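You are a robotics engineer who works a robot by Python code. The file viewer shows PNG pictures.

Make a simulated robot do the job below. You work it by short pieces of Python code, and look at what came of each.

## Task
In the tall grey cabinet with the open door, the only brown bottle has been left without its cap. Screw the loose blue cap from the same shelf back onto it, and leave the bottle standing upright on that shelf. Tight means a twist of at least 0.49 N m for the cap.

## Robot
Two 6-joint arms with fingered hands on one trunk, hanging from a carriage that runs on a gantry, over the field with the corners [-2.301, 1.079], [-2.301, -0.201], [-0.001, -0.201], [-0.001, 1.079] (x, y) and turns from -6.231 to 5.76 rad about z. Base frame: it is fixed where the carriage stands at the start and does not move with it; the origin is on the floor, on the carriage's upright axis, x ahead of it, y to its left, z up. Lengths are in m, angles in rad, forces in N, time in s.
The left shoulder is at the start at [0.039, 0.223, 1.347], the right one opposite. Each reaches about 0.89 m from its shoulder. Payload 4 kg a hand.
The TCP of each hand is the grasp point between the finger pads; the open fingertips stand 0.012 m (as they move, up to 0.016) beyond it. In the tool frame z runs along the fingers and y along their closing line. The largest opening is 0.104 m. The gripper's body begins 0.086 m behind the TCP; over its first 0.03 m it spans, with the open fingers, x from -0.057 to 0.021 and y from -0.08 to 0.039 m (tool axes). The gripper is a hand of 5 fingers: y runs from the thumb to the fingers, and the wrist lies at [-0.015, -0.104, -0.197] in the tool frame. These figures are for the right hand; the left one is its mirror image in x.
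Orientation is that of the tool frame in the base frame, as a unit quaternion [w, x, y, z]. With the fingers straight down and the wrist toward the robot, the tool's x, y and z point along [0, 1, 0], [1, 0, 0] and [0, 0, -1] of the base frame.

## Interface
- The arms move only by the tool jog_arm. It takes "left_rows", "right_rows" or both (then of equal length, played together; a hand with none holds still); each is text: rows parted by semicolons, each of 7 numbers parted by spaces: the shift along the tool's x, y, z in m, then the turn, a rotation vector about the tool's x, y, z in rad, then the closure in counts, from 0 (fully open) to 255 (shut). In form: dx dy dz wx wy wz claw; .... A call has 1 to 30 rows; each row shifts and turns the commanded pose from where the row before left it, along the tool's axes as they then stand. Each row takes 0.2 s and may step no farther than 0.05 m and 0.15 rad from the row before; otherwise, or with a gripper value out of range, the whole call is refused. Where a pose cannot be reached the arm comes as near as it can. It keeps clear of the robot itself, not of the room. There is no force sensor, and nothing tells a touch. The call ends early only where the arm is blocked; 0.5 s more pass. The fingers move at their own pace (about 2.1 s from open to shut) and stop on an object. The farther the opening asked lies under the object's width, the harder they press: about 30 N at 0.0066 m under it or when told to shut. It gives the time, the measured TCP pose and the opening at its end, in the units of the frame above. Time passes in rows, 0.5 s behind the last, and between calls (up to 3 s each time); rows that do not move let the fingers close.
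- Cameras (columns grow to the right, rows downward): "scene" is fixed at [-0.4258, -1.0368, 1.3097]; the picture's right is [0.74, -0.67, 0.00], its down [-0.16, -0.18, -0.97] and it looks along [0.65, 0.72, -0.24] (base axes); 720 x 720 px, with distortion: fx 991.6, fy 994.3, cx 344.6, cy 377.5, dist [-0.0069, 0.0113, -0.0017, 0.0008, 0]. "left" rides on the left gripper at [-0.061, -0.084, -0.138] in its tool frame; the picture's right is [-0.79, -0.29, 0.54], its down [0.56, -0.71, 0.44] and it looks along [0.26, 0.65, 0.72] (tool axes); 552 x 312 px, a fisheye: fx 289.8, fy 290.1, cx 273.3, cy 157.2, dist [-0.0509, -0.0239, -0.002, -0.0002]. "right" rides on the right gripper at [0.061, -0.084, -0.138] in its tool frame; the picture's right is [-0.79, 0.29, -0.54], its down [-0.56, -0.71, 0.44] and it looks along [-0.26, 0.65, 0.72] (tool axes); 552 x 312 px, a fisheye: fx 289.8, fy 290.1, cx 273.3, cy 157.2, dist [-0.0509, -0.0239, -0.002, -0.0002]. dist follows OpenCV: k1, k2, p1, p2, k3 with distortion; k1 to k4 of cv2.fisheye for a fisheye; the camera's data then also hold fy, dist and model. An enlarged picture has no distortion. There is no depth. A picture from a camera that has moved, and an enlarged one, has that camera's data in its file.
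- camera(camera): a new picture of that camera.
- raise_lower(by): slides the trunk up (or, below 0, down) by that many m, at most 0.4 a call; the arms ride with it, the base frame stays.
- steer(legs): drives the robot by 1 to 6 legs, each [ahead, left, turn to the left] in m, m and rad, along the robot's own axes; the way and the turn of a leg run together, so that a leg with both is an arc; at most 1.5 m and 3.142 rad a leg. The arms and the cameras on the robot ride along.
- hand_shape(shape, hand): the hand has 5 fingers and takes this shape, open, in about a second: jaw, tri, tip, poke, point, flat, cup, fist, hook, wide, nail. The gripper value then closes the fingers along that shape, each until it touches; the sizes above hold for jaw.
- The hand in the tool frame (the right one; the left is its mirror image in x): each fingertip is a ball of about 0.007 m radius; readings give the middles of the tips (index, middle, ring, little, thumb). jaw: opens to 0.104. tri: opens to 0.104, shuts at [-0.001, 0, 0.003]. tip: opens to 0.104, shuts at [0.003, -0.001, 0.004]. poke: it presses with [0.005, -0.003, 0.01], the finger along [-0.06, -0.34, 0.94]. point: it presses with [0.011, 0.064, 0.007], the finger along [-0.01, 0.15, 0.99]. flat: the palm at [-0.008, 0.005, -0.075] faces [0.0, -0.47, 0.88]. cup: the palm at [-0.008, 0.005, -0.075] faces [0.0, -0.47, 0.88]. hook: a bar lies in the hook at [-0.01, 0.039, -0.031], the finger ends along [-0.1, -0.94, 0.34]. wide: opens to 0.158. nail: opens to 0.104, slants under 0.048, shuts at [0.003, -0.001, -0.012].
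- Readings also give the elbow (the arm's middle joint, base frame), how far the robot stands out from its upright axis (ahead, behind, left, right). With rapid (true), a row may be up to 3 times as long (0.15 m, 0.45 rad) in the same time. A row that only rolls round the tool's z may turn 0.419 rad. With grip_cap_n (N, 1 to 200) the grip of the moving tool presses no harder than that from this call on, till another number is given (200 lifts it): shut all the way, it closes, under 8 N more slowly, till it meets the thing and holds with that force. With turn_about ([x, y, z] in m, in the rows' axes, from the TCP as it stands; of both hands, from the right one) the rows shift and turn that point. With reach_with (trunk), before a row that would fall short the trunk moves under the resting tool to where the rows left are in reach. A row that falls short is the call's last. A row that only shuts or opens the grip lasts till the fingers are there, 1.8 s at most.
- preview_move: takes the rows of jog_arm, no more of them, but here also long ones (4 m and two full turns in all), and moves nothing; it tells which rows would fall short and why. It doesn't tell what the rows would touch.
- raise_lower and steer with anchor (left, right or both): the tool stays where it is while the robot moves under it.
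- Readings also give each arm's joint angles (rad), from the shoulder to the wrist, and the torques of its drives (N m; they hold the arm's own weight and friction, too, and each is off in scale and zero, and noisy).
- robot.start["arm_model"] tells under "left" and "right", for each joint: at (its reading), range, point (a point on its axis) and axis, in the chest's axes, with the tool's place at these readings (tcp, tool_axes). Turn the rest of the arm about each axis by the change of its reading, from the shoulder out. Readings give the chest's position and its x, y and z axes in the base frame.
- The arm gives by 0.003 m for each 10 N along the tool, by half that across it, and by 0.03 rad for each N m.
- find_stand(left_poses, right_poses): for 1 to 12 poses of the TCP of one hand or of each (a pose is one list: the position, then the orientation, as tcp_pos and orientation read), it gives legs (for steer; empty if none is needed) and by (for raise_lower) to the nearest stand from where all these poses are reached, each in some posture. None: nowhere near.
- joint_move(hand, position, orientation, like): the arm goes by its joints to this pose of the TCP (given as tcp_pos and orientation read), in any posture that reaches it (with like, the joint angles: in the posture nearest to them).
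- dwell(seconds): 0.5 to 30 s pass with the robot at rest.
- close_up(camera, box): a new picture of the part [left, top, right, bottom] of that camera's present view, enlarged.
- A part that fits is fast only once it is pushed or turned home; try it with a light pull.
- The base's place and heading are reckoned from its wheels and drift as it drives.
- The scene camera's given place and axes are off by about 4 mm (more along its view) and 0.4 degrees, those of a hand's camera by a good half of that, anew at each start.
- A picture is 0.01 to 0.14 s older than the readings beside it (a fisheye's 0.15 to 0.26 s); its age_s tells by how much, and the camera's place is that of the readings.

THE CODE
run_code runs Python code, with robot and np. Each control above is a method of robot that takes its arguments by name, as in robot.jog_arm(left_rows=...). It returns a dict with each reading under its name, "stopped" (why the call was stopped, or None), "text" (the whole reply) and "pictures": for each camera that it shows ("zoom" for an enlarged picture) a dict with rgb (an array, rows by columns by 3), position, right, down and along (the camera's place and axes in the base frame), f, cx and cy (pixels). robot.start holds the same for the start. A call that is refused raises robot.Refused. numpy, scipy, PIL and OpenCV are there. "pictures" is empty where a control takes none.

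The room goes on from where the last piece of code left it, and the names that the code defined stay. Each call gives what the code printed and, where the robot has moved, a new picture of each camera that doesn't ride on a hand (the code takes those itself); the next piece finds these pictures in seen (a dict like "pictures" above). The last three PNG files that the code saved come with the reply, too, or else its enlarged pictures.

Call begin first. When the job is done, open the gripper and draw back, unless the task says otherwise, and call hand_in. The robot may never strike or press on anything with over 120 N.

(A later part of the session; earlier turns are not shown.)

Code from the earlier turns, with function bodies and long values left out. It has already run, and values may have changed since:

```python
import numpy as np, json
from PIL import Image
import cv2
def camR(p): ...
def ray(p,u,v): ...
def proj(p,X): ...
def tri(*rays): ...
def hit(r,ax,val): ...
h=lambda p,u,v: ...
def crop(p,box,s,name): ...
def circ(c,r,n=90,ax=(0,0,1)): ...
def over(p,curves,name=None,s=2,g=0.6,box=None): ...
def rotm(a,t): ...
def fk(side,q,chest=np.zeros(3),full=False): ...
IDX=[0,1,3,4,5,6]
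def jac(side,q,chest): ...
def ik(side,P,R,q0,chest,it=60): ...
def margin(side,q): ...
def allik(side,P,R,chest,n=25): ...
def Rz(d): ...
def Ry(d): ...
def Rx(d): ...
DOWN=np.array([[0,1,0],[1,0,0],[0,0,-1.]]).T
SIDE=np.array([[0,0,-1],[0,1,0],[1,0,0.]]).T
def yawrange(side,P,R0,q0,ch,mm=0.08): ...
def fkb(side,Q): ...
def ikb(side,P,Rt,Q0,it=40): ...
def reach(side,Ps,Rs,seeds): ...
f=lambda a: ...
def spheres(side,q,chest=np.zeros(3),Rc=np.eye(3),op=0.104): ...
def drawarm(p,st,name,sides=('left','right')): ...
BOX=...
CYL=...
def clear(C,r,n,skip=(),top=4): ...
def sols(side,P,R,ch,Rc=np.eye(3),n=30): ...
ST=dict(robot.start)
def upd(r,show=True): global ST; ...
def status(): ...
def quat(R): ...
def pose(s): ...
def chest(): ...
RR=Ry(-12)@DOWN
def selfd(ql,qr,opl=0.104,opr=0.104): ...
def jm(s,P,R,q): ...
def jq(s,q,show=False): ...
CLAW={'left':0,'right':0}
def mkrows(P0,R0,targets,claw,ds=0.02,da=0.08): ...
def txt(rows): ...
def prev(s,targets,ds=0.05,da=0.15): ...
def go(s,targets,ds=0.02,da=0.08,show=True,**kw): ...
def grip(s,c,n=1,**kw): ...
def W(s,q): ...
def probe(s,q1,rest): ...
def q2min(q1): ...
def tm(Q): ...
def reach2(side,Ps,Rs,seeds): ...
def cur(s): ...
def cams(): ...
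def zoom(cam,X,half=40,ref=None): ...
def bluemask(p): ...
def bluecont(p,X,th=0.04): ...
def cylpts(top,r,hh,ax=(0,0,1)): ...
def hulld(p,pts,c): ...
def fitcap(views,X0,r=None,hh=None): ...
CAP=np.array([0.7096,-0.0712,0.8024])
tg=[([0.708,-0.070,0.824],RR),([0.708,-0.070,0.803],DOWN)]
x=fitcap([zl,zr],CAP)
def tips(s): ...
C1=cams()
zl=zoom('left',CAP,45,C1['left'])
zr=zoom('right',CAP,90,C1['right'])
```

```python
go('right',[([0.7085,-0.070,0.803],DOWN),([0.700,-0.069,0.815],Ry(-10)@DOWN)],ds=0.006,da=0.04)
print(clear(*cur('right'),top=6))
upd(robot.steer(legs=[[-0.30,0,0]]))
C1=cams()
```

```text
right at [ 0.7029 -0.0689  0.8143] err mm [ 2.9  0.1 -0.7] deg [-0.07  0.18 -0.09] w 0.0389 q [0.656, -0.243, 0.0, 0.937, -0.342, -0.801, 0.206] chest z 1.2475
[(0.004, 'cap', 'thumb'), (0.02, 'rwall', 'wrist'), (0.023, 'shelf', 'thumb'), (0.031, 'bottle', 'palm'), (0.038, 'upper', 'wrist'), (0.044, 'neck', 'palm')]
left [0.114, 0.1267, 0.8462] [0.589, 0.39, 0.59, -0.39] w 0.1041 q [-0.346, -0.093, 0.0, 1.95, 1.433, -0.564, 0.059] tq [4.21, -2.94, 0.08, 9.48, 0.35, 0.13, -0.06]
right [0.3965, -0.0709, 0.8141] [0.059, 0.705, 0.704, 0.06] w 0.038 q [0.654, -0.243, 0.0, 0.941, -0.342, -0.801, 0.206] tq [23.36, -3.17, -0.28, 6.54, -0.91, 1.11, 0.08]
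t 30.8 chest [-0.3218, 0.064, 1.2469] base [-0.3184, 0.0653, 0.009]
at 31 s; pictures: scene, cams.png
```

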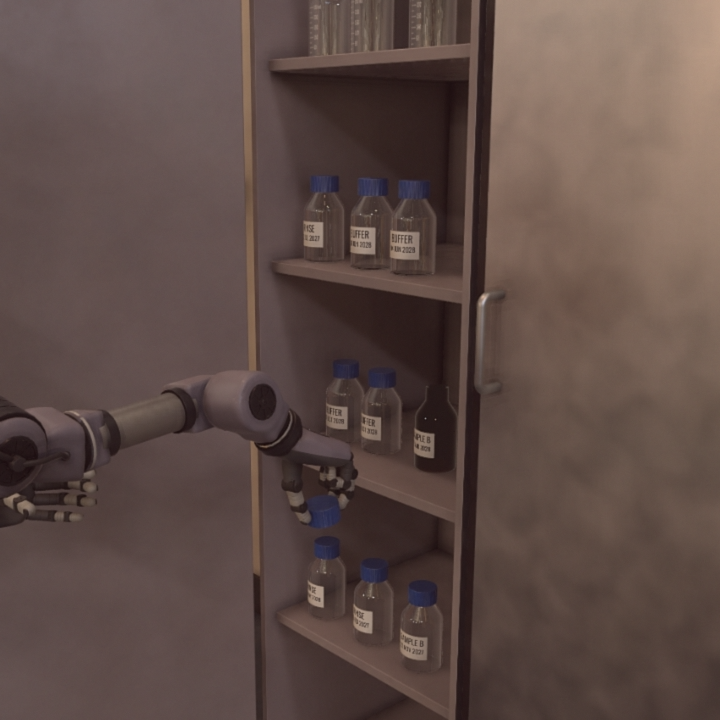

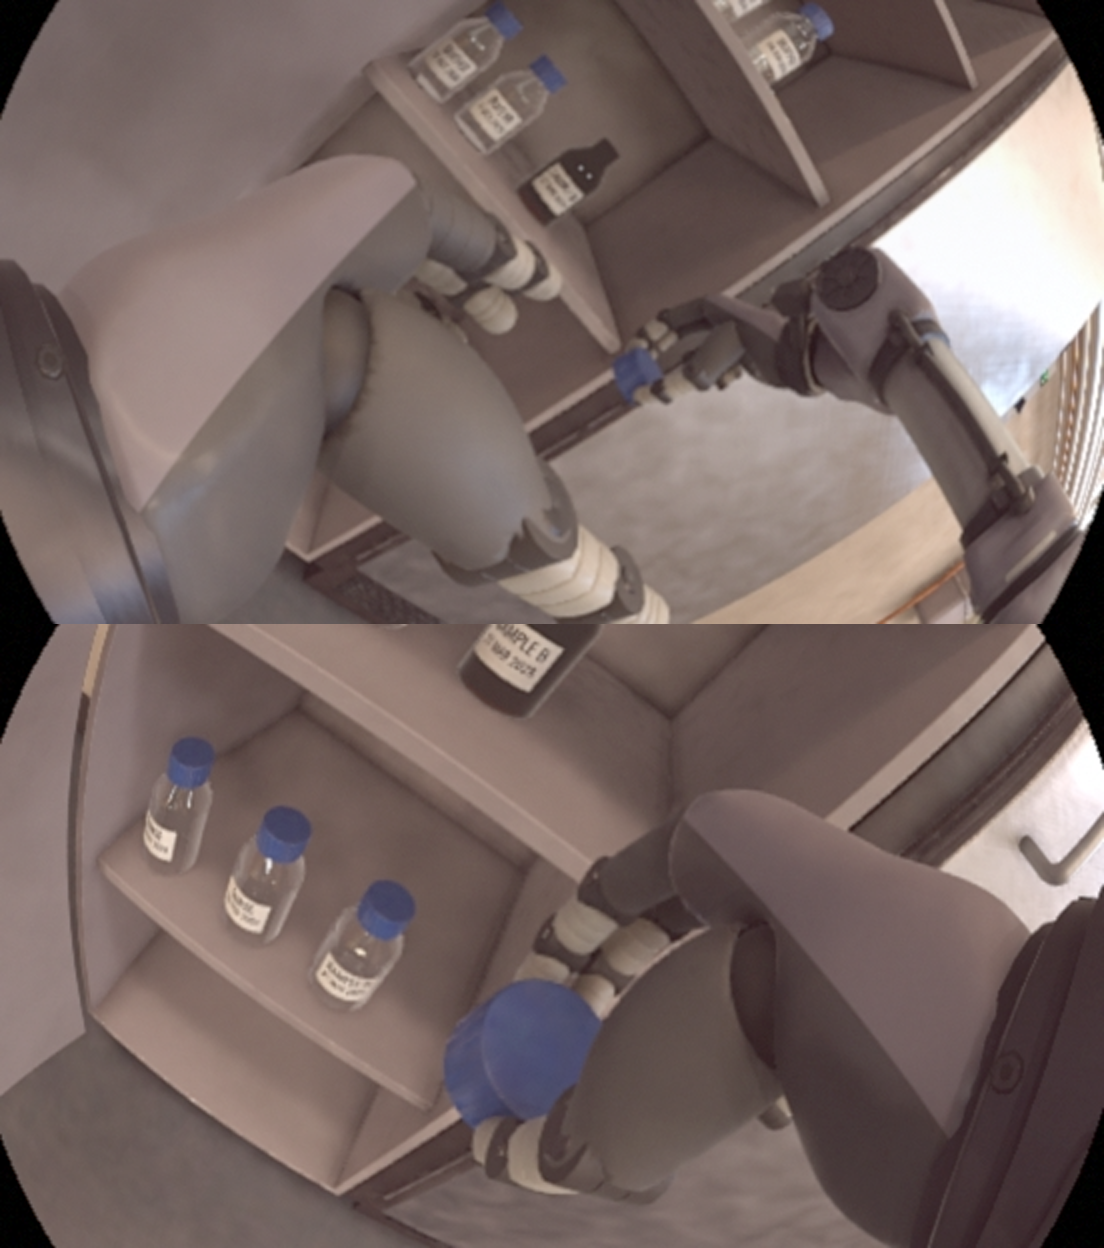

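```python
print(ST['right_fingertips'])
ch,Rc=chest()
tg=[(ch+np.array([0.62,-0.27,-0.44]),Rz(20)@DOWN),(ch+np.array([0.46,-0.25,-0.46]),Rz(70)@DOWN)]
prev('right',tg)
go('right',tg)
P2=ch+np.array([0.42,-0.22,-0.46]);R2=Rz(75)@DOWN
q2=[q for q in sols('right',P2,R2,ch,Rc) if q[5]>0][0];print(q2)
qp=np.array(ST['right_joint angles'])
for t in np.linspace(0,1,9):
    q=qp+(q2-qp)*t;print(fk('right',q,ch)[0],fk('right',q,ch)[1][:,2],clear(*spheres('right',q,ch,Rc),top=1),selfd(ST['left_joint angles'],q))
```

```text
[[0.0083, 0.0258, 0.0036], [-0.0108, 0.026, 0.0037], [-0.0273, -0.004, -0.065], [-0.0429, -0.0074, -0.0707], [0.0005, -0.0286, 0.0032]]
10 rows: every row is in reach
right fingertips at the last pose, as now bent (base frame): [[0.144, -0.159, 0.783], [0.161, -0.165, 0.783], [0.166, -0.199, 0.852], [0.18, -0.207, 0.858], [0.132, -0.213, 0.784]]
right at [ 0.1433 -0.1869  0.7875] err mm [ 5.1 -0.9  0.6] deg [-0.19 -0.43  0.42] w 0.0374 q [0.162, 0.276, 0.0, 1.812, 0.876, -1.646, -1.016] chest z 1.2469
[ 0.0997  0.4345  0.      1.5931 -2.0868  1.5015  1.8625]
[ 0.1377 -0.1895  0.7876] [ 0.0082 -0.0036 -1.    ] [(0.334, 'handle', 'palm')] (np.float64(0.225), 'thumb', 'fing')
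[ 0.2122 -0.27    0.8035] [ 0.159  -0.1763 -0.9714] [(0.249, 'handle', 'fing')] (np.float64(0.276), 'sh', 'sh')
[ 0.2687 -0.3417  0.8676] [ 0.3975 -0.3387 -0.8528] [(0.208, 'handle', 'fing')] (np.float64(0.276), 'sh', 'sh')
[ 0.3008 -0.3643  0.9618] [ 0.6684 -0.4247 -0.6106] [(0.177, 'handle', 'fing')] (np.float64(0.276), 'sh', 'sh')
[ 0.3086 -0.3191  1.0407] [ 0.8859 -0.3177 -0.3381] [(0.172, 'handle', 'fing')] (np.float64(0.276), 'sh', 'sh')
[ 0.2935 -0.2276  1.0569] [ 0.9701 -0.0214 -0.2416] [(0.198, 'handle', 'fing')] (np.float64(0.276), 'sh', 'sh')
[ 0.2538 -0.1432  0.9946] [ 0.8568  0.2603 -0.445 ] [(0.254, 'handle', 'fing')] (np.float64(0.276), 'sh', 'sh')
[ 0.1873 -0.1161  0.8851] [ 0.517   0.2789 -0.8093] [(0.313, 'handle', 'fing')] (np.float64(0.191), 'fing', 'fing')
[ 0.0982 -0.1581  0.7879] [ 0.0023 -0.     -1.    ] [(0.376, 'handle', 'palm')] (np.float64(0.181), 'thumb', 'fing')
at 35 s; pictures: scene
```

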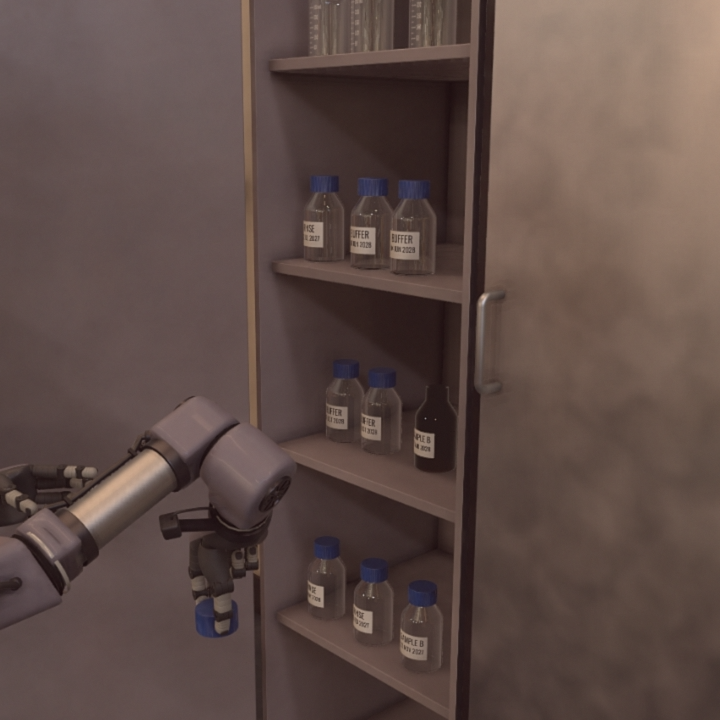

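```python
for t in [0.3,0.72,1.0]:
    q=qp+(q2-qp)*t
    try: jq('right',q);print('ok',t,ST['right_joint angles'])
    except robot.Refused as e: print(t,'refused',e)
status();print(ST['right_fingertips'])
C1=cams()
```

```text
ok 0.3 [0.143, 0.325, 0.0, 1.751, -0.007, -0.709, -0.157]
0.72 refused it found no way there; nothing moved
1.0 refused it found no way there; nothing moved
left [0.1178, 0.1266, 0.8465] [0.59, 0.39, 0.59, -0.39] w 0.1041 q [-0.346, -0.093, 0.0, 1.95, 1.435, -0.564, 0.059] tq [3.64, -1.83, 0.01, 9.29, 0.34, 0.04, -0.04]
right [0.2895, -0.3549, 0.9046] [0.338, 0.614, 0.713, 0.022] w 0.0382 q [0.143, 0.325, 0.0, 1.751, -0.007, -0.709, -0.157] tq [13.6, 6.23, -0.31, 6.04, -1.01, 1.14, 0.09]
t 37.4 chest [-0.3186, 0.0644, 1.2469] base [-0.3184, 0.0653, 0.009]
[[0.0083, 0.0258, 0.0036], [-0.0108, 0.026, 0.0037], [-0.0273, -0.004, -0.065], [-0.0429, -0.0074, -0.0707], [0.0005, -0.0283, 0.0034]]
at 37 s; pictures: scene, cams.png
```

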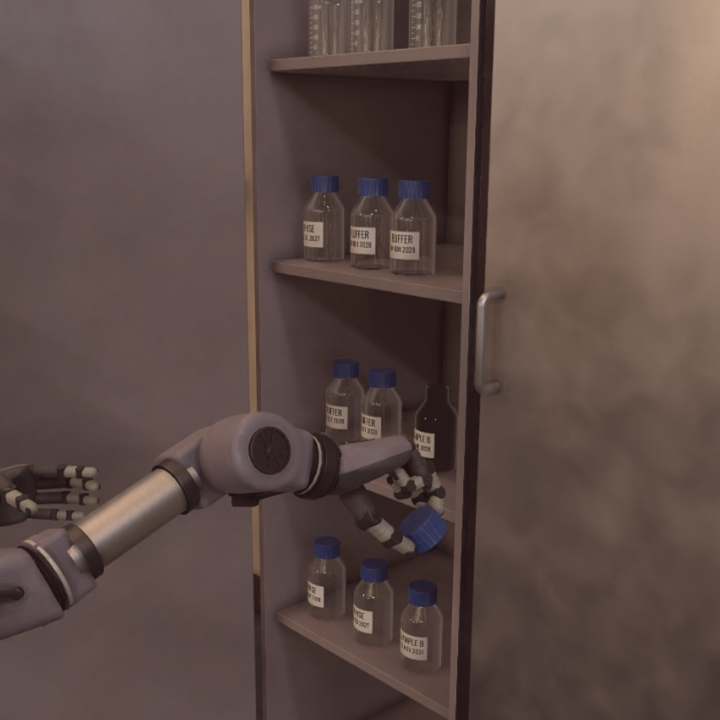

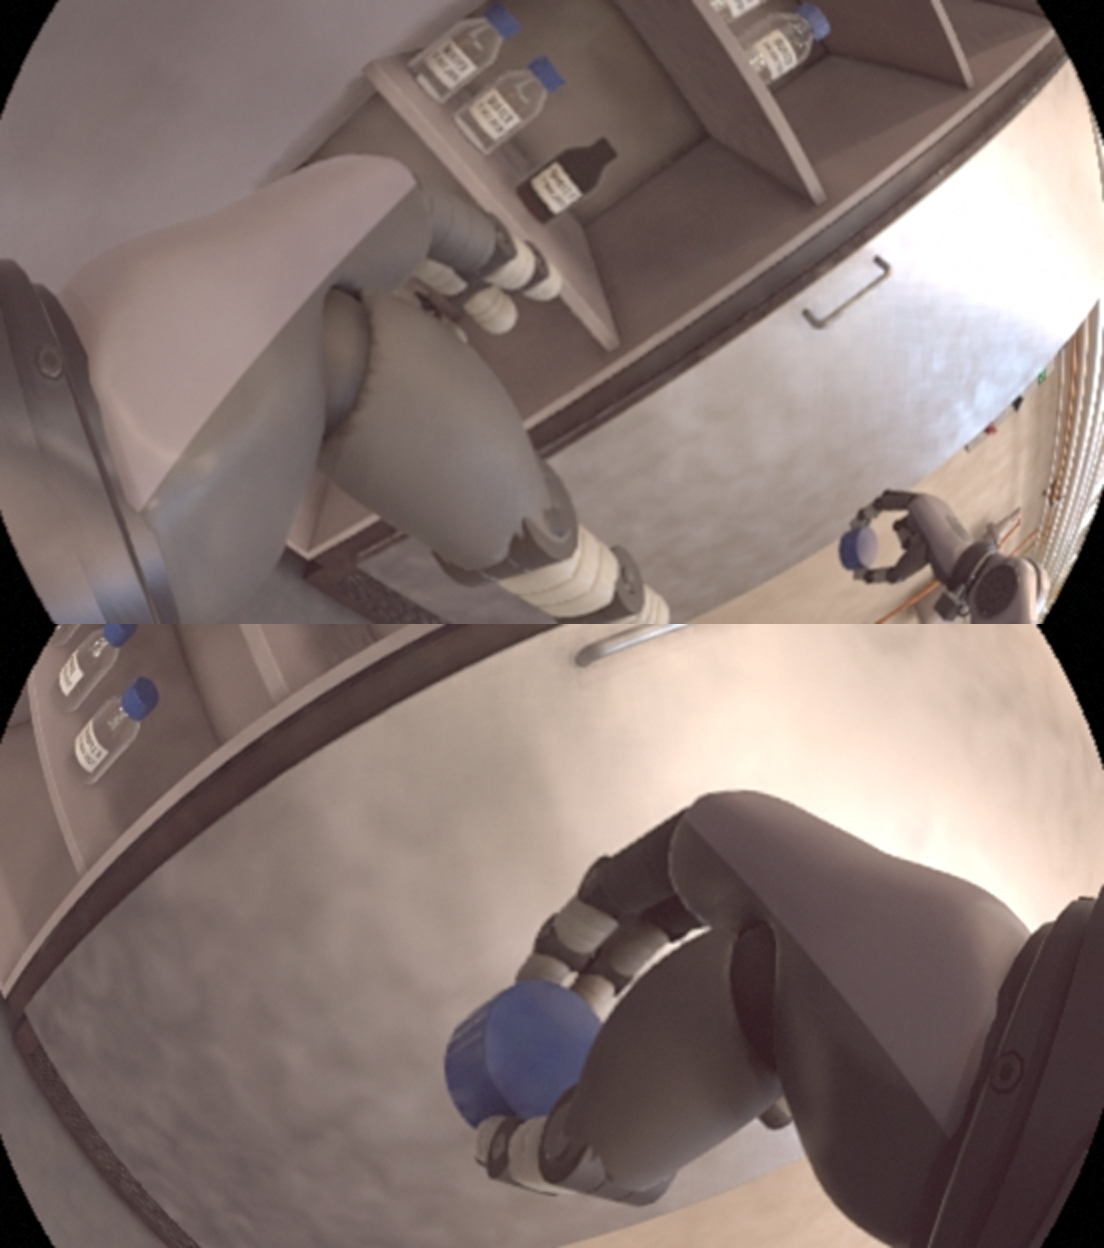

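```python
cands=[qp+(q2-qp)*t for t in (0.9,0.85,0.8)]+[np.array(w) for w in ([0.2,0.3,0,1.5,-2.3,1.0,1.8],[0.2,0.3,0,1.5,-2.0,0.9,2.2],[0.2,0.3,0,1.5,-1.3,-0.8,1.3])]
for w in cands:
    try: jq('right',w);print('ok',w,ST['right_joint angles']);break
    except robot.Refused as e: print(w,'refused',e)
try: jq('right',q2);print('ok',ST['right_joint angles'])
except robot.Refused as e: print('final refused',e)
status();print(ST['right_fingertips'])
```

```text
[ 0.1059  0.4186  0.      1.615  -1.7905  1.1868  1.5747] refused it found no way there; nothing moved
[ 0.109   0.4107  0.      1.6259 -1.6424  1.0294  1.4308] refused it found no way there; nothing moved
[ 0.1122  0.4028  0.      1.6369 -1.4943  0.872   1.2868] refused it found no way there; nothing moved
[ 0.2  0.3  0.   1.5 -2.3  1.   1.8] refused it found no way there; nothing moved
[ 0.2  0.3  0.   1.5 -2.   0.9  2.2] refused it found no way there; nothing moved
ok [ 0.2  0.3  0.   1.5 -1.3 -0.8  1.3] [0.202, 0.297, 0.0, 1.503, -1.297, -0.805, 1.288]
final refused it found no way there; nothing moved
left [0.1177, 0.1264, 0.8465] [0.59, 0.39, 0.59, -0.39] w 0.1041 q [-0.346, -0.093, 0.0, 1.95, 1.435, -0.564, 0.059] tq [3.63, -1.41, -0.07, 9.3, 0.34, 0.01, -0.05]
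right [0.2767, -0.4305, 0.991] [0.49, 0.792, 0.352, 0.096] w 0.0382 q [0.202, 0.297, 0.0, 1.503, -1.297, -0.805, 1.288] tq [14.31, 5.98, -0.25, 6.11, -0.63, 0.08, 0.04]
t 39.6 chest [-0.3187, 0.0643, 1.2469] base [-0.3184, 0.0653, 0.009]
[[0.0083, 0.0258, 0.0036], [-0.0108, 0.026, 0.0037], [-0.0273, -0.004, -0.065], [-0.0429, -0.0074, -0.0707], [0.0011, -0.0278, 0.0032]]
at 40 s; pictures: scene
```

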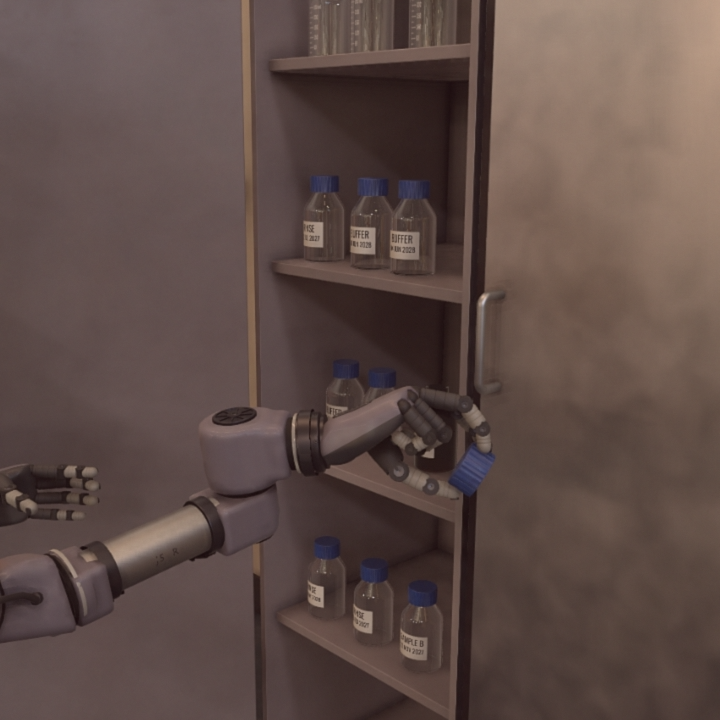

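```python
qp=np.array(ST['right_joint angles'])
def jpath(s,q0,q1,n): return [W(s,np.array(q0)+(np.array(q1)-np.array(q0))*t) for t in np.linspace(0,1,n+1)[1:]]
tg=jpath('right',qp,q2,24)
prev('right',tg,10,10)
print(robot.find_stand(right_poses=[[float(v) for v in P2]+quat(R2)])['text'])
for t in np.linspace(0,1,13):
    q=qp+(q2-qp)*t;J=jac('right',q,np.zeros(3))[0];J[3:]*=0.25;print(q,W('right',q)[0],np.linalg.det(J).round(6))
```

```text
24 rows: every row is in reach
right fingertips at the last pose, as now bent (base frame): [[0.102, -0.128, 0.784], [0.119, -0.133, 0.784], [0.128, -0.166, 0.853], [0.142, -0.173, 0.859], [0.096, -0.183, 0.785]]
legs: []
by: 0.0
[ 0.202  0.297  0.     1.503 -1.297 -0.805  1.288] [ 0.2768 -0.4297  0.9929] -0.000428
[ 0.1935  0.3085  0.      1.5105 -1.3628 -0.6128  1.3359] [ 0.3011 -0.3968  1.0054] -0.000337
[ 0.1849  0.3199  0.      1.518  -1.4286 -0.4206  1.3838] [ 0.3191 -0.3587  1.0107] -0.000236
[ 0.1764  0.3314  0.      1.5255 -1.4945 -0.2284  1.4316] [ 0.3297 -0.3176  1.008 ] -0.00013
[ 0.1679  0.3428  0.      1.533  -1.5603 -0.0362  1.4795] [ 0.3326 -0.2761  0.9973] -2.1e-05
[ 0.1594  0.3543  0.      1.5405 -1.6261  0.1561  1.5274] [ 0.3273 -0.2367  0.979 ] 8.7e-05
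[ 0.1508  0.3657  0.      1.5481 -1.6919  0.3483  1.5753] [ 0.314  -0.2018  0.9543] 0.000192
[ 0.1423  0.3772  0.      1.5556 -1.7577  0.5405  1.6232] [ 0.2929 -0.1733  0.925 ] 0.000289
[ 0.1338  0.3886  0.      1.5631 -1.8236  0.7327  1.671 ] [ 0.2647 -0.1527  0.8931] 0.000377
[ 0.1253  0.4001  0.      1.5706 -1.8894  0.9249  1.7189] [ 0.2303 -0.1407  0.8611] 0.000451
[ 0.1167  0.4116  0.      1.5781 -1.9552  1.1171  1.7668] [ 0.1908 -0.1376  0.8314] 0.00051
[ 0.1082  0.423   0.      1.5856 -2.021   1.3093  1.8147] [ 0.1476 -0.143   0.8063] 0.000553
[ 0.0997  0.4345  0.      1.5931 -2.0868  1.5015  1.8625] [ 0.1023 -0.1557  0.7878] 0.000576
at 40 s; pictures: scene
```

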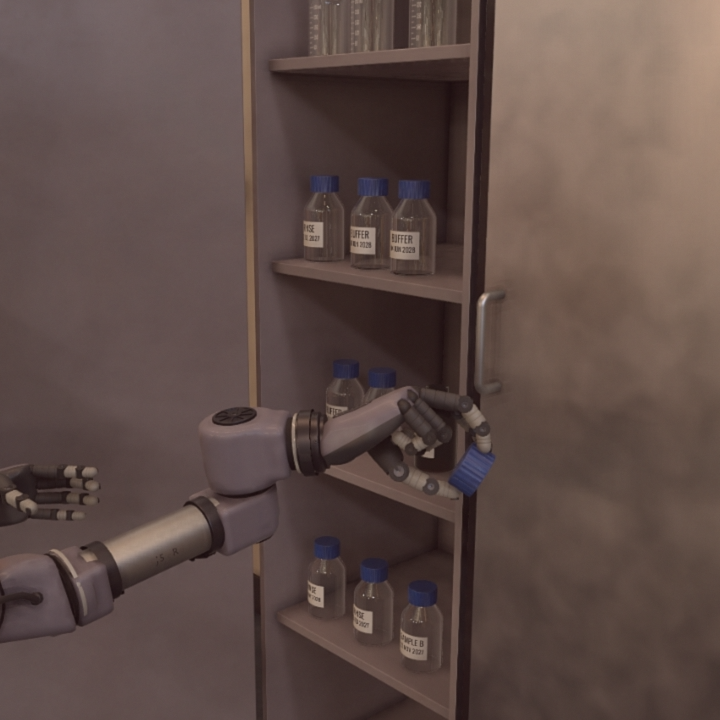

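```python
tg=jpath('right',qp,q2,28)
go('right',tg,0.03,0.1)
status();print(ST['right_fingertips'])
```

```text
right at [ 0.1024 -0.156   0.7882] err mm [ 0.1 -0.3  0.4] deg [-0.04 -0.21 -0.17] w 0.0373 q [0.099, 0.433, 0.0, 1.595, -2.091, 1.501, 1.864] chest z 1.2471
left [0.1177, 0.1266, 0.8465] [0.59, 0.39, 0.59, -0.39] w 0.1041 q [-0.344, -0.091, 0.0, 1.95, 1.435, -0.564, 0.059] tq [3.44, -2.24, 0.03, 9.4, 0.36, 0.05, -0.07]
right [0.1024, -0.156, 0.7882] [0.003, 0.132, 0.991, 0.0] w 0.0373 q [0.099, 0.433, 0.0, 1.595, -2.091, 1.501, 1.864] tq [12.64, 5.23, -0.31, 4.98, 1.09, -0.15, 0.07]
t 45.7 chest [-0.3186, 0.0643, 1.2471] base [-0.3184, 0.0653, 0.009]
[[0.0083, 0.0258, 0.0036], [-0.0108, 0.026, 0.0037], [-0.0273, -0.004, -0.065], [-0.0429, -0.0074, -0.0707], [0.0011, -0.0278, 0.0032]]
at 46 s; pictures: scene
```

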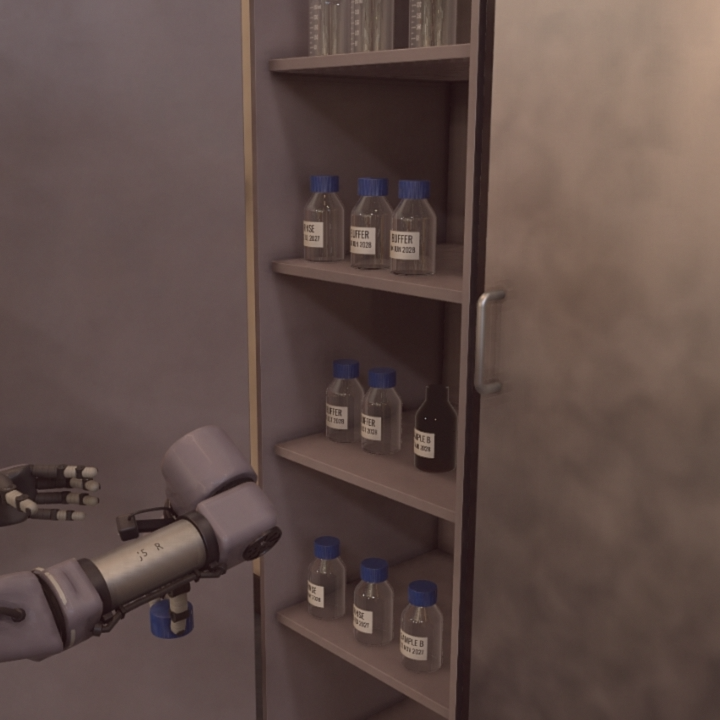

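```python
CYL.pop('cap',None);BOX['shelf']=([0.599,-0.155,0.75],[0.9,0.29,0.775])
BOT=np.array([0.7196,0.0201])
qr=np.array(ST['right_joint angles'])
for bx in [-0.02,-0.08]:
 for by in [-0.19]:
  for cz in [1.25,1.2,1.15,1.1]:
    ch=np.array([bx,by,cz])
    for yw in [-8,-15]:
      R=Rz(yw)@SIDE;Pg=np.r_[BOT,0.845]+R[:,2]*0.012
      for back in (0,0.12):
        for q in sols('left',Pg-back*R[:,2],R,ch):
            if q[4]>0: print(bx,cz,yw,back,q.round(2),'m%.2f tm%.2f'%(margin('left',q),tm(q)[0]),clear(*spheres('left',q,ch,op=0.094),skip=('bottle','neck','shelf'),top=2),selfd(q,qr)[0])
print(clear(*spheres('right',qr,np.array([-0.02,-0.19,1.2]))))
```

```text
-0.02 1.25 -8 0 [ 0.65 -0.19  0.    0.63  1.08  0.71  0.43] m0.21 tm0.12 [(0.018, 'b2', 'fing'), (0.032, 'rwall', 'wrist')] 0.236
-0.02 1.25 -8 0.12 [ 0.13 -0.18  0.    1.46  1.42  0.53 -0.03] m0.22 tm0.01 [(0.067, 'b2', 'fing'), (0.122, 'b1', 'fing')] 0.247
-0.02 1.25 -15 0 [ 0.57 -0.15  0.    0.78  1.07  0.53  0.42] m0.25 tm0.13 [(0.015, 'b2', 'fing'), (0.058, 'rwall', 'wrist')] 0.256
-0.02 1.25 -15 0.12 [ 0.1  -0.07  0.    1.5   1.58  0.39 -0.09] m0.33 tm0.11 [(0.054, 'b2', 'fing'), (0.108, 'b1', 'fing')] 0.276
-0.02 1.2 -8 0 [ 0.52 -0.17  0.    1.06  1.43  0.59 -0.01] m0.23 tm0.09 [(0.018, 'b2', 'fing'), (0.06, 'rwall', 'wrist')] 0.255
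-0.02 1.2 -8 0.12 [ 0.1  -0.16  0.    1.65  1.72  0.52 -0.36] m0.24 tm0.03 [(0.067, 'b2', 'fing'), (0.122, 'b1', 'fing')] 0.251
-0.02 1.2 -15 0 [ 0.47 -0.12  0.    1.14  1.55  0.44 -0.1 ] m0.28 tm0.12 [(0.015, 'b2', 'fing'), (0.085, 'rwall', 'wrist')] 0.276
-0.02 1.2 -15 0.12 [ 0.08 -0.03  0.    1.67  1.97  0.42 -0.46] m0.38 tm0.16 [(0.054, 'b2', 'fing'), (0.108, 'b1', 'fing')] 0.276
-0.02 1.15 -8 0 [ 0.48 -0.16  0.    1.28  1.72  0.58 -0.34] m0.24 tm0.09 [(0.018, 'b2', 'fing'), (0.06, 'rwall', 'wrist')] 0.266
-0.02 1.15 -8 0.12 [ 0.09 -0.14  0.    1.79  1.97  0.56 -0.62] m0.26 tm0.05 [(0.067, 'b2', 'fing'), (0.122, 'b1', 'fing')] 0.264
-0.02 1.15 -15 0 [ 0.44 -0.09  0.    1.33  1.93  0.45 -0.48] m0.31 tm0.14 [(0.015, 'b2', 'fing'), (0.085, 'rwall', 'wrist')] 0.276
-0.02 1.15 -15 0.12 [ 0.09  0.01  0.    1.8   2.24  0.49 -0.72] m0.41 tm0.20 [(0.054, 'b2', 'fing'), (0.108, 'b1', 'fing')] 0.276
-0.02 1.1 -8 0 [ 0.48 -0.14  0.    1.42  1.94  0.61 -0.59] m0.26 tm0.10 [(0.018, 'b2', 'fing'), (0.06, 'rwall', 'wrist')] 0.276
-0.02 1.1 -8 0.12 [ 0.12 -0.12  0.    1.91  2.16  0.63 -0.83] m0.28 tm0.06 [(0.067, 'b2', 'fing'), (0.122, 'b1', 'fing')] 0.276
-0.02 1.1 -15 0 [ 0.45 -0.07  0.    1.46  2.18  0.51 -0.74] m0.34 tm0.17 [(0.015, 'b2', 'fing'), (0.085, 'rwall', 'wrist')] 0.276
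-0.02 1.1 -15 0.12 [ 0.11  0.04  0.    1.91  2.42  0.59 -0.9 ] m0.44 tm0.22 [(0.054, 'b2', 'fing'), (0.108, 'b1', 'fing')] 0.276
-0.08 1.25 -8 0.12 [ 0.33 -0.16  0.    1.18  1.33  0.57  0.1 ] m0.24 tm0.03 [(0.067, 'b2', 'fing'), (0.122, 'b1', 'fing')] 0.252
-0.08 1.25 -15 0.12 [ 0.31 -0.08  0.    1.23  1.42  0.41  0.08] m0.32 tm0.10 [(0.054, 'b2', 'fing'), (0.108, 'b1', 'fing')] 0.276
-0.08 1.2 -8 0.12 [ 0.29 -0.14  0.    1.41  1.64  0.54 -0.24] m0.26 tm0.04 [(0.067, 'b2', 'fing'), (0.122, 'b1', 'fing')] 0.257
-0.08 1.2 -15 0.12 [ 0.27 -0.04  0.    1.44  1.86  0.41 -0.35] m0.37 tm0.15 [(0.054, 'b2', 'fing'), (0.108, 'b1', 'fing')] 0.276
-0.08 1.15 -8 0 [ 0.76 -0.16  0.    0.81  1.45  0.61  0.  ] m0.24 tm0.18 [(0.018, 'b2', 'fing'), (0.06, 'rwall', 'wrist')] 0.276
-0.08 1.15 -8 0.12 [ 0.28 -0.12  0.    1.57  1.9   0.57 -0.52] m0.28 tm0.06 [(0.067, 'b2', 'fing'), (0.122, 'b1', 'fing')] 0.269
-0.08 1.15 -15 0 [ 0.69 -0.11  0.    0.93  1.6   0.45 -0.12] m0.30 tm0.22 [(0.015, 'b2', 'fing'), (0.085, 'rwall', 'wrist')] 0.276
-0.08 1.15 -15 0.12 [ 0.26  0.    0.    1.58  2.16  0.47 -0.64] m0.40 tm0.19 [(0.054, 'b2', 'fing'), (0.108, 'b1', 'fing')] 0.276
-0.08 1.1 -8 0 [ 0.7  -0.14  0.    1.06  1.75  0.6  -0.34] m0.26 tm0.19 [(0.018, 'b2', 'fing'), (0.06, 'rwall', 'wrist')] 0.276
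-0.08 1.1 -8 0.12 [ 0.29 -0.11  0.    1.69  2.09  0.63 -0.74] m0.29 tm0.08 [(0.067, 'b2', 'fing'), (0.122, 'b1', 'fing')] 0.276
-0.08 1.1 -15 0 [ 0.66 -0.08  0.    1.13  1.96  0.47 -0.5 ] m0.33 tm0.24 [(0.015, 'b2', 'fing'), (0.085, 'rwall', 'wrist')] 0.276
-0.08 1.1 -15 0.12 [ 0.28  0.03  0.    1.69  2.36  0.55 -0.85] m0.43 tm0.21 [(0.054, 'b2', 'fing'), (0.108, 'b1', 'fing')] 0.276
[(0.088, 'rcab', 'fing'), (0.189, 'rwall', 'fing'), (0.195, 'handle', 'palm'), (0.238, 'shelf', 'fing')]
at 46 s; pictures: none, as the robot has not moved
```

```python
def upright(s,q,up=np.array([-1.,0,0])):
    q=np.array(q,float)
    for k in range(30):
        J,p,R=jac(s,q,np.zeros(3));u=R@up;e=np.cross(u,[0,0,1.])[:2]
        if np.linalg.norm(e)<1e-5:break
        q[IDX]+=np.linalg.pinv(J[3:5])@e
    return q
def upath(s,q0,q1,n): return [upright(s,np.array(q0)+(np.array(q1)-np.array(q0))*t) for t in np.linspace(0,1,n+1)[1:]]
upd(robot.steer(legs=[[0,-0.19-ST['chest position'][1],0]]),False)
upd(robot.raise_lower(by=1.15-ST['chest position'][2]),False)
ch,Rc=chest();print(ch)
RG=Rz(-12)@SIDE
Ppre=np.array([ch[0]+0.634,0.042,0.855]);qg=[q for q in sols('left',Ppre,RG,ch,Rc) if q[4]>0][0]
ql=np.array(ST['left_joint angles']);path=upath('left',ql,qg,20)
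for q in path[::2]+[path[-1]]: print(q.round(2),W('left',q)[0],'tm%.2f'%tm(q)[0],clear(*spheres('left',q,ch,Rc),top=1),selfd(q,ST['right_joint angles'])[0])
tg=[W('left',q) for q in path]
prev('left',tg,10,10)
```

```text
[-0.3181 -0.1892  1.1513]
[-0.34 -0.09  0.    1.93  1.46 -0.51  0.03] [ 0.1246 -0.1183  0.7451] tm0.10 [(0.388, 'rcab', 'fing')] 0.183
[-0.33 -0.08  0.    1.88  1.53 -0.4  -0.04] [ 0.1392 -0.1021  0.7344] tm0.10 [(0.383, 'rcab', 'fing')] 0.191
[-0.31 -0.08  0.    1.85  1.61 -0.28 -0.12] [ 0.156  -0.0845  0.7281] tm0.10 [(0.378, 'rcab', 'fing')] 0.202
[-0.28 -0.08  0.    1.82  1.68 -0.16 -0.2 ] [ 0.1751 -0.0662  0.7271] tm0.10 [(0.371, 'shelf', 'fing')] 0.217
[-0.24 -0.09  0.    1.8   1.76 -0.05 -0.28] [ 0.1961 -0.0475  0.7321] tm0.10 [(0.349, 'door', 'fing')] 0.235
[-0.19 -0.09  0.    1.79  1.84  0.07 -0.36] [ 0.2186 -0.0289  0.7431] tm0.10 [(0.327, 'door', 'fing')] 0.257
[-0.14 -0.09  0.    1.79  1.92  0.18 -0.44] [ 0.2417 -0.0111  0.76  ] tm0.10 [(0.306, 'door', 'fing')] 0.276
[-0.08 -0.08  0.    1.79  1.99  0.29 -0.52] [0.2645 0.0058 0.7822] tm0.10 [(0.286, 'door', 'fing')] 0.272
[-0.01 -0.08  0.    1.8   2.06  0.39 -0.6 ] [0.2864 0.0213 0.8087] tm0.11 [(0.267, 'door', 'fing')] 0.272
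[ 0.06 -0.07  0.    1.81  2.13  0.49 -0.68] [0.3066 0.0355 0.8389] tm0.12 [(0.249, 'door', 'fing')] 0.276
[ 0.09 -0.06  0.    1.82  2.16  0.53 -0.72] [0.3159 0.042  0.855 ] tm0.13 [(0.241, 'door', 'fing')] 0.276
20 rows: every row is in reach
left fingertips at the last pose, as now bent (base frame): [[0.331, 0.099, 0.865], [0.333, 0.099, 0.844], [0.329, 0.1, 0.823], [0.31, 0.1, 0.799], [0.306, -0.016, 0.854]]
at 50 s; pictures: scene
```

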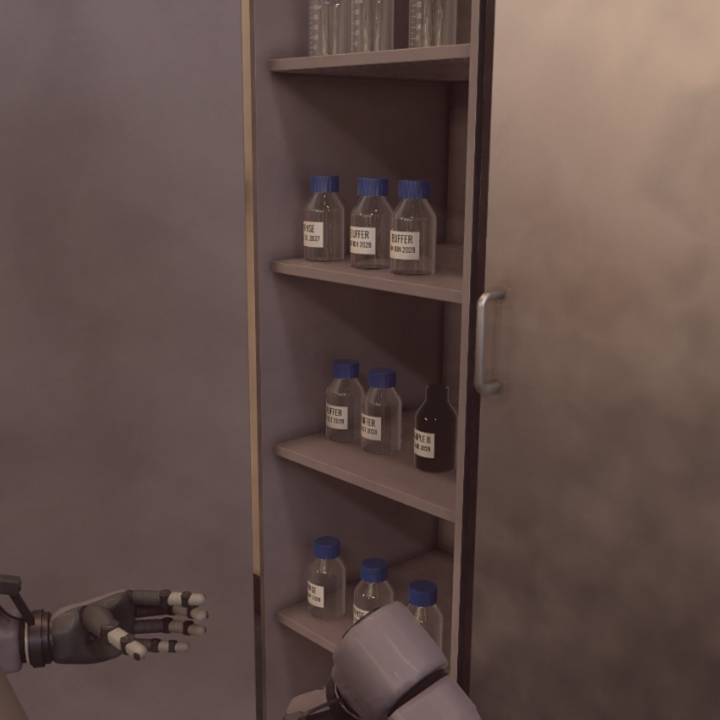

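```python
CLAW['left']=22
go('left',tg,0.03,0.1)
upd(robot.steer(legs=[[0.20,0,0]]))
print(clear(*cur('left')),clear(*cur('right')))
C1=cams()
```

```text
left at [0.317  0.0427 0.8542] err mm [ 1.1  0.7 -0.8] deg [-0.08  0.01 -0.1 ] w 0.0967 q [0.093, -0.058, 0.0, 1.82, 2.159, 0.532, -0.723] chest z 1.1513
left [0.5157, 0.0407, 0.8541] [0.703, 0.074, 0.703, -0.075] w 0.0967 q [0.091, -0.058, 0.0, 1.82, 2.159, 0.531, -0.721] tq [10.06, -1.02, 0.15, 9.36, -0.04, -0.54, -0.04]
right [0.3049, -0.4084, 0.6914] [0.002, 0.132, 0.991, 0.0] w 0.0389 q [0.101, 0.431, 0.0, 1.595, -2.091, 1.503, 1.864] tq [12.4, 5.52, -0.52, 5.28, 1.18, -0.28, 0.04]
t 56.2 chest [-0.1172, -0.1881, 1.1513] base [-0.1141, -0.1876, 0.008]
[(0.074, 'shelf', 'fing'), (0.148, 'rwall', 'thumb'), (0.15, 'b2', 'fing'), (0.16, 'bottle', 'fing')] [(0.189, 'rcab', 'fing'), (0.267, 'rwall', 'fing'), (0.273, 'handle', 'palm'), (0.313, 'shelf', 'fing')]
at 56 s; pictures: scene, cams.png
```

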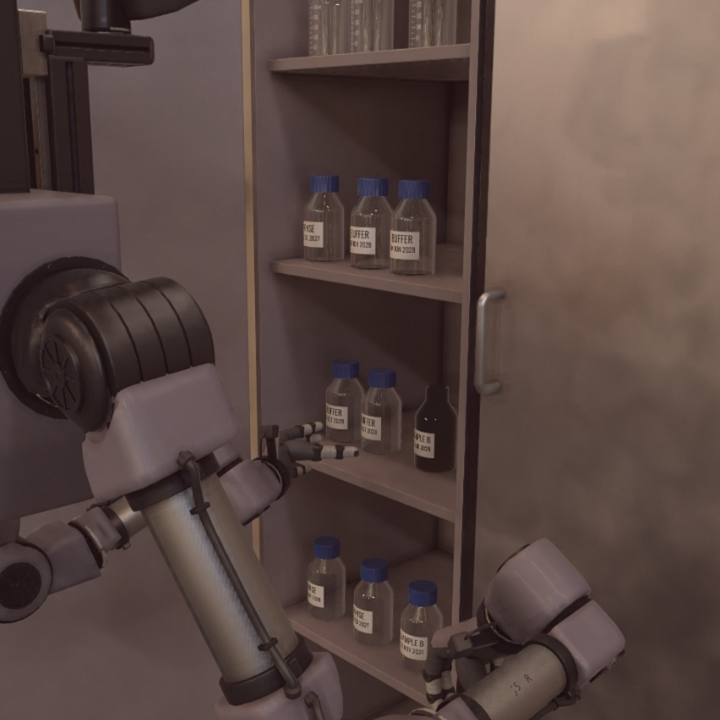

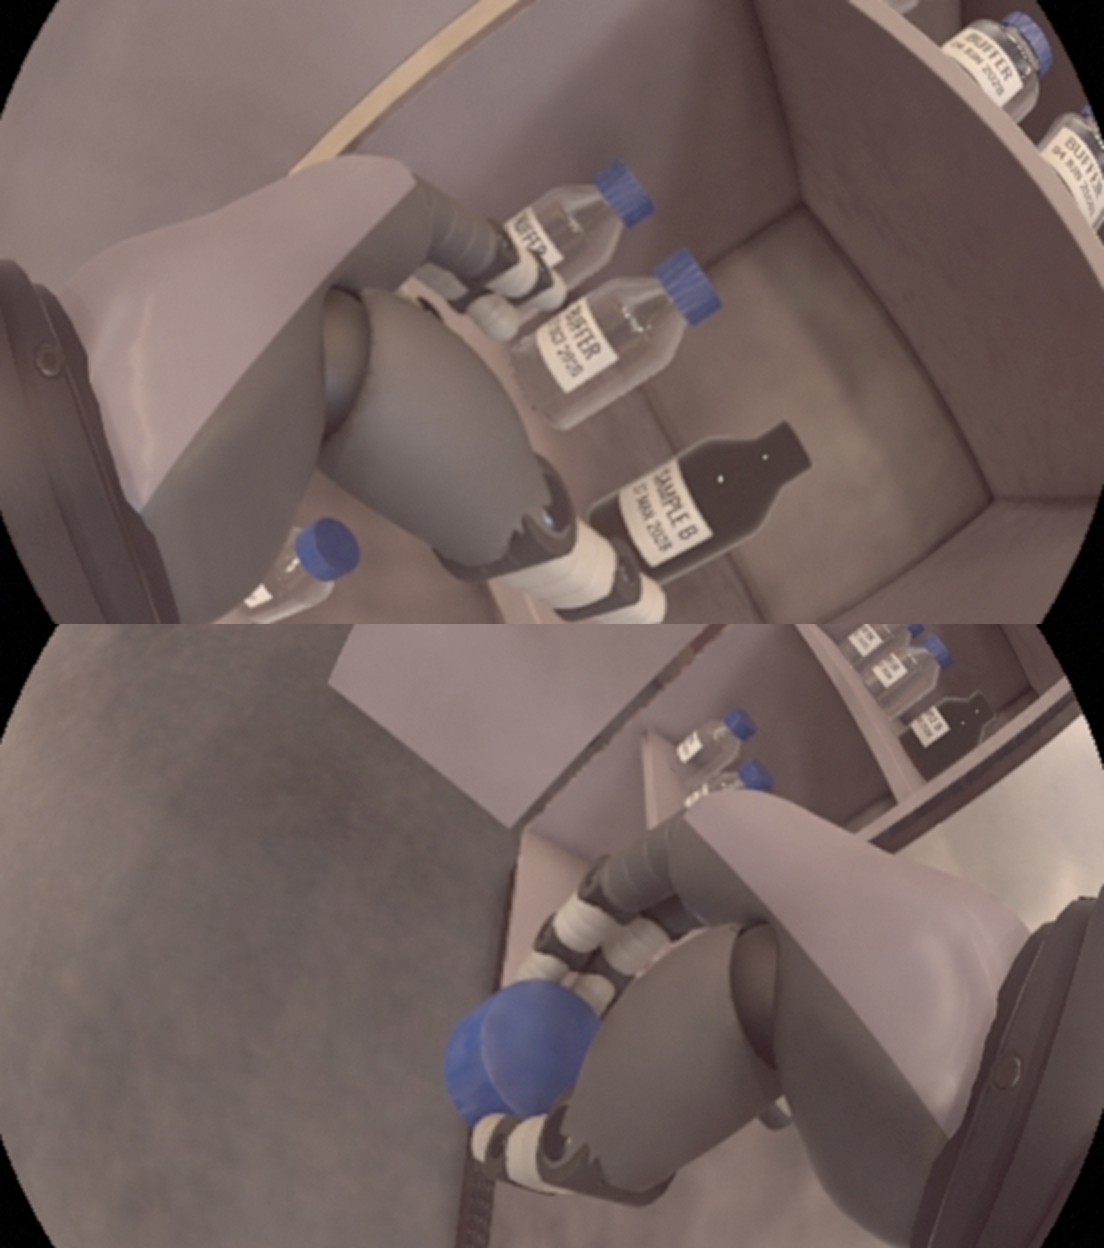

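```python
def botmodel(base,ax=(0,0,1),R=0.0335,rn=0.018,H=0.134):
    ax=np.array(ax,float);ax/=np.linalg.norm(ax);b=np.array(base)
    return [circ(b+ax*hh,rr,60,ax) for hh,rr in[(0.002,R),(0.088,R),(0.113,rn),(H,rn)]]
B0=np.r_[BOT,0.775]
za=zoom('left',B0+[0,0,0.075],75)
upd(robot.steer(legs=[[0.095,0,0]]))
print(clear(*cur('left')),clear(*cur('right')))
zb=zoom('left',B0+[0,0,0.075],110)
Image.fromarray(np.hstack([over(z,botmodel(B0),s=1) for z in(za,zb)])).save('a.png')
C1=cams()
```

```text
left [0.6134, 0.042, 0.8534] [0.703, 0.074, 0.703, -0.075] w 0.0967 q [0.091, -0.058, 0.0, 1.82, 2.159, 0.531, -0.721] tq [9.92, -0.84, 0.01, 9.56, -0.05, -0.54, -0.02]
right [0.3992, -0.4085, 0.6917] [0.002, 0.132, 0.991, 0.0] w 0.0389 q [0.101, 0.431, 0.0, 1.595, -2.091, 1.503, 1.864] tq [11.64, 5.73, -0.16, 5.42, 1.19, -0.37, 0.05]
t 57.9 chest [-0.0216, -0.1884, 1.1511] base [-0.0223, -0.1895, 0.006]
[(0.019, 'shelf', 'fing'), (0.06, 'b2', 'fing'), (0.076, 'bottle', 'fing'), (0.091, 'neck', 'fing')] [(0.094, 'rcab', 'fing'), (0.202, 'rwall', 'fing'), (0.23, 'handle', 'palm'), (0.252, 'shelf', 'fing')]
at 58 s; pictures: scene, a.png, cams.png
```

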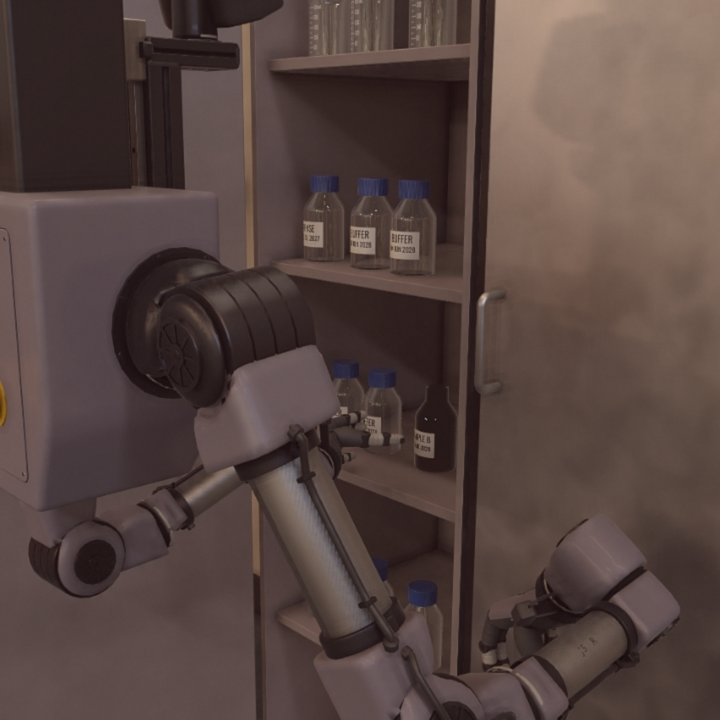

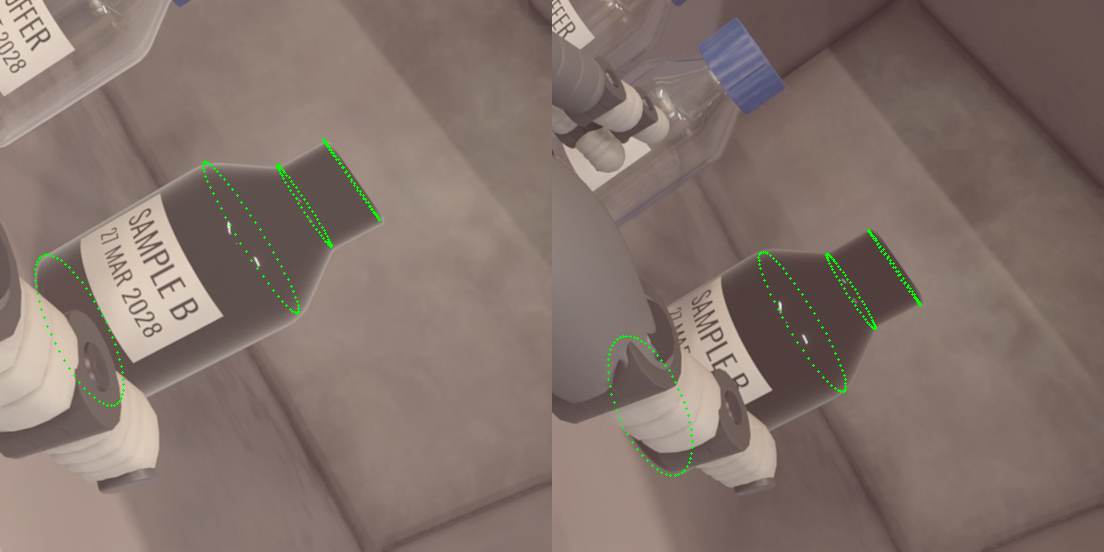

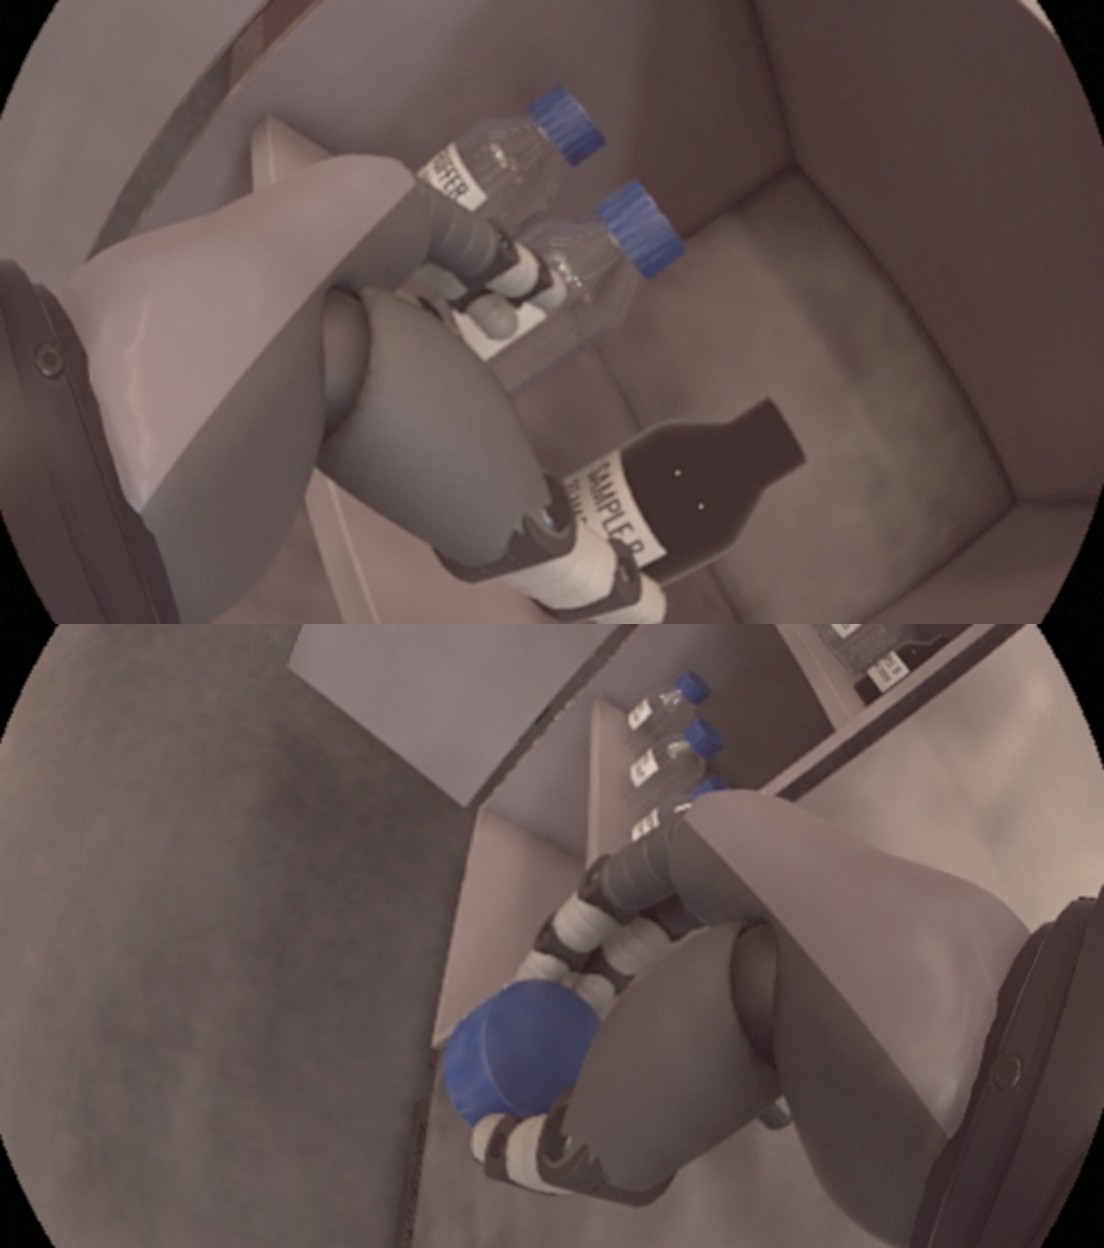

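```python
ch,Rc=chest()
PG=np.r_[BOT,0.8455]+RG[:,2]*0.010
tg=[(PG-0.10*RG[:,2]-0.004*RG[:,1]+[0,0,0.003],RG),(PG-0.03*RG[:,2]-0.004*RG[:,1],RG),(PG,RG)]
q=np.array(ST['left_joint angles'])
for b in np.linspace(0.1,0,6):
    q,e=ik('left',Rc.T@(PG-b*RG[:,2]-0.004*RG[:,1]*min(1,b/0.03)-ch),Rc.T@RG,q,np.zeros(3));print(round(b,2),clear(*spheres('left',q,ch,Rc,0.0967),top=3))
prev('left',tg)
go('left',tg[:2],ds=0.01)
C1=cams()
zb=zoom('left',B0+[0,0,0.09],130,C1['left']);zs_=zoom('scene',B0+[0,0,0.07],70)
Image.fromarray(np.hstack([over(zb,botmodel(B0),s=1),cv2.resize(over(zs_,[],s=1),(552,552))])).save('a.png')
```

```text
0.1 [(0.009, 'shelf', 'fing'), (0.049, 'b2', 'fing'), (0.058, 'bottle', 'fing')]
0.08 [(0.009, 'shelf', 'fing'), (0.037, 'b2', 'fing'), (0.041, 'bottle', 'fing')]
0.06 [(0.009, 'shelf', 'fing'), (0.027, 'bottle', 'fing'), (0.029, 'b2', 'fing')]
0.04 [(0.009, 'shelf', 'fing'), (0.015, 'bottle', 'fing'), (0.027, 'b2', 'fing')]
0.02 [(0.009, 'shelf', 'fing'), (0.01, 'bottle', 'fing'), (0.021, 'b2', 'fing')]
0.0 [(0.009, 'bottle', 'thumb'), (0.009, 'shelf', 'fing'), (0.016, 'b2', 'fing')]
4 rows: every row is in reach
left fingertips at the last pose, as now bent (base frame): [[0.744, 0.07, 0.857], [0.744, 0.071, 0.836], [0.74, 0.072, 0.815], [0.723, 0.073, 0.792], [0.721, -0.036, 0.846]]
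left at [0.6997 0.0203 0.8474] err mm [ 0.5 -0.   1.9] deg [-0.09 -0.07 -0.09] w 0.0967 q [0.351, -0.12, 0.0, 1.461, 1.922, 0.501, -0.522] chest z 1.1514
at 60 s; pictures: scene, cams.png, a.png
```

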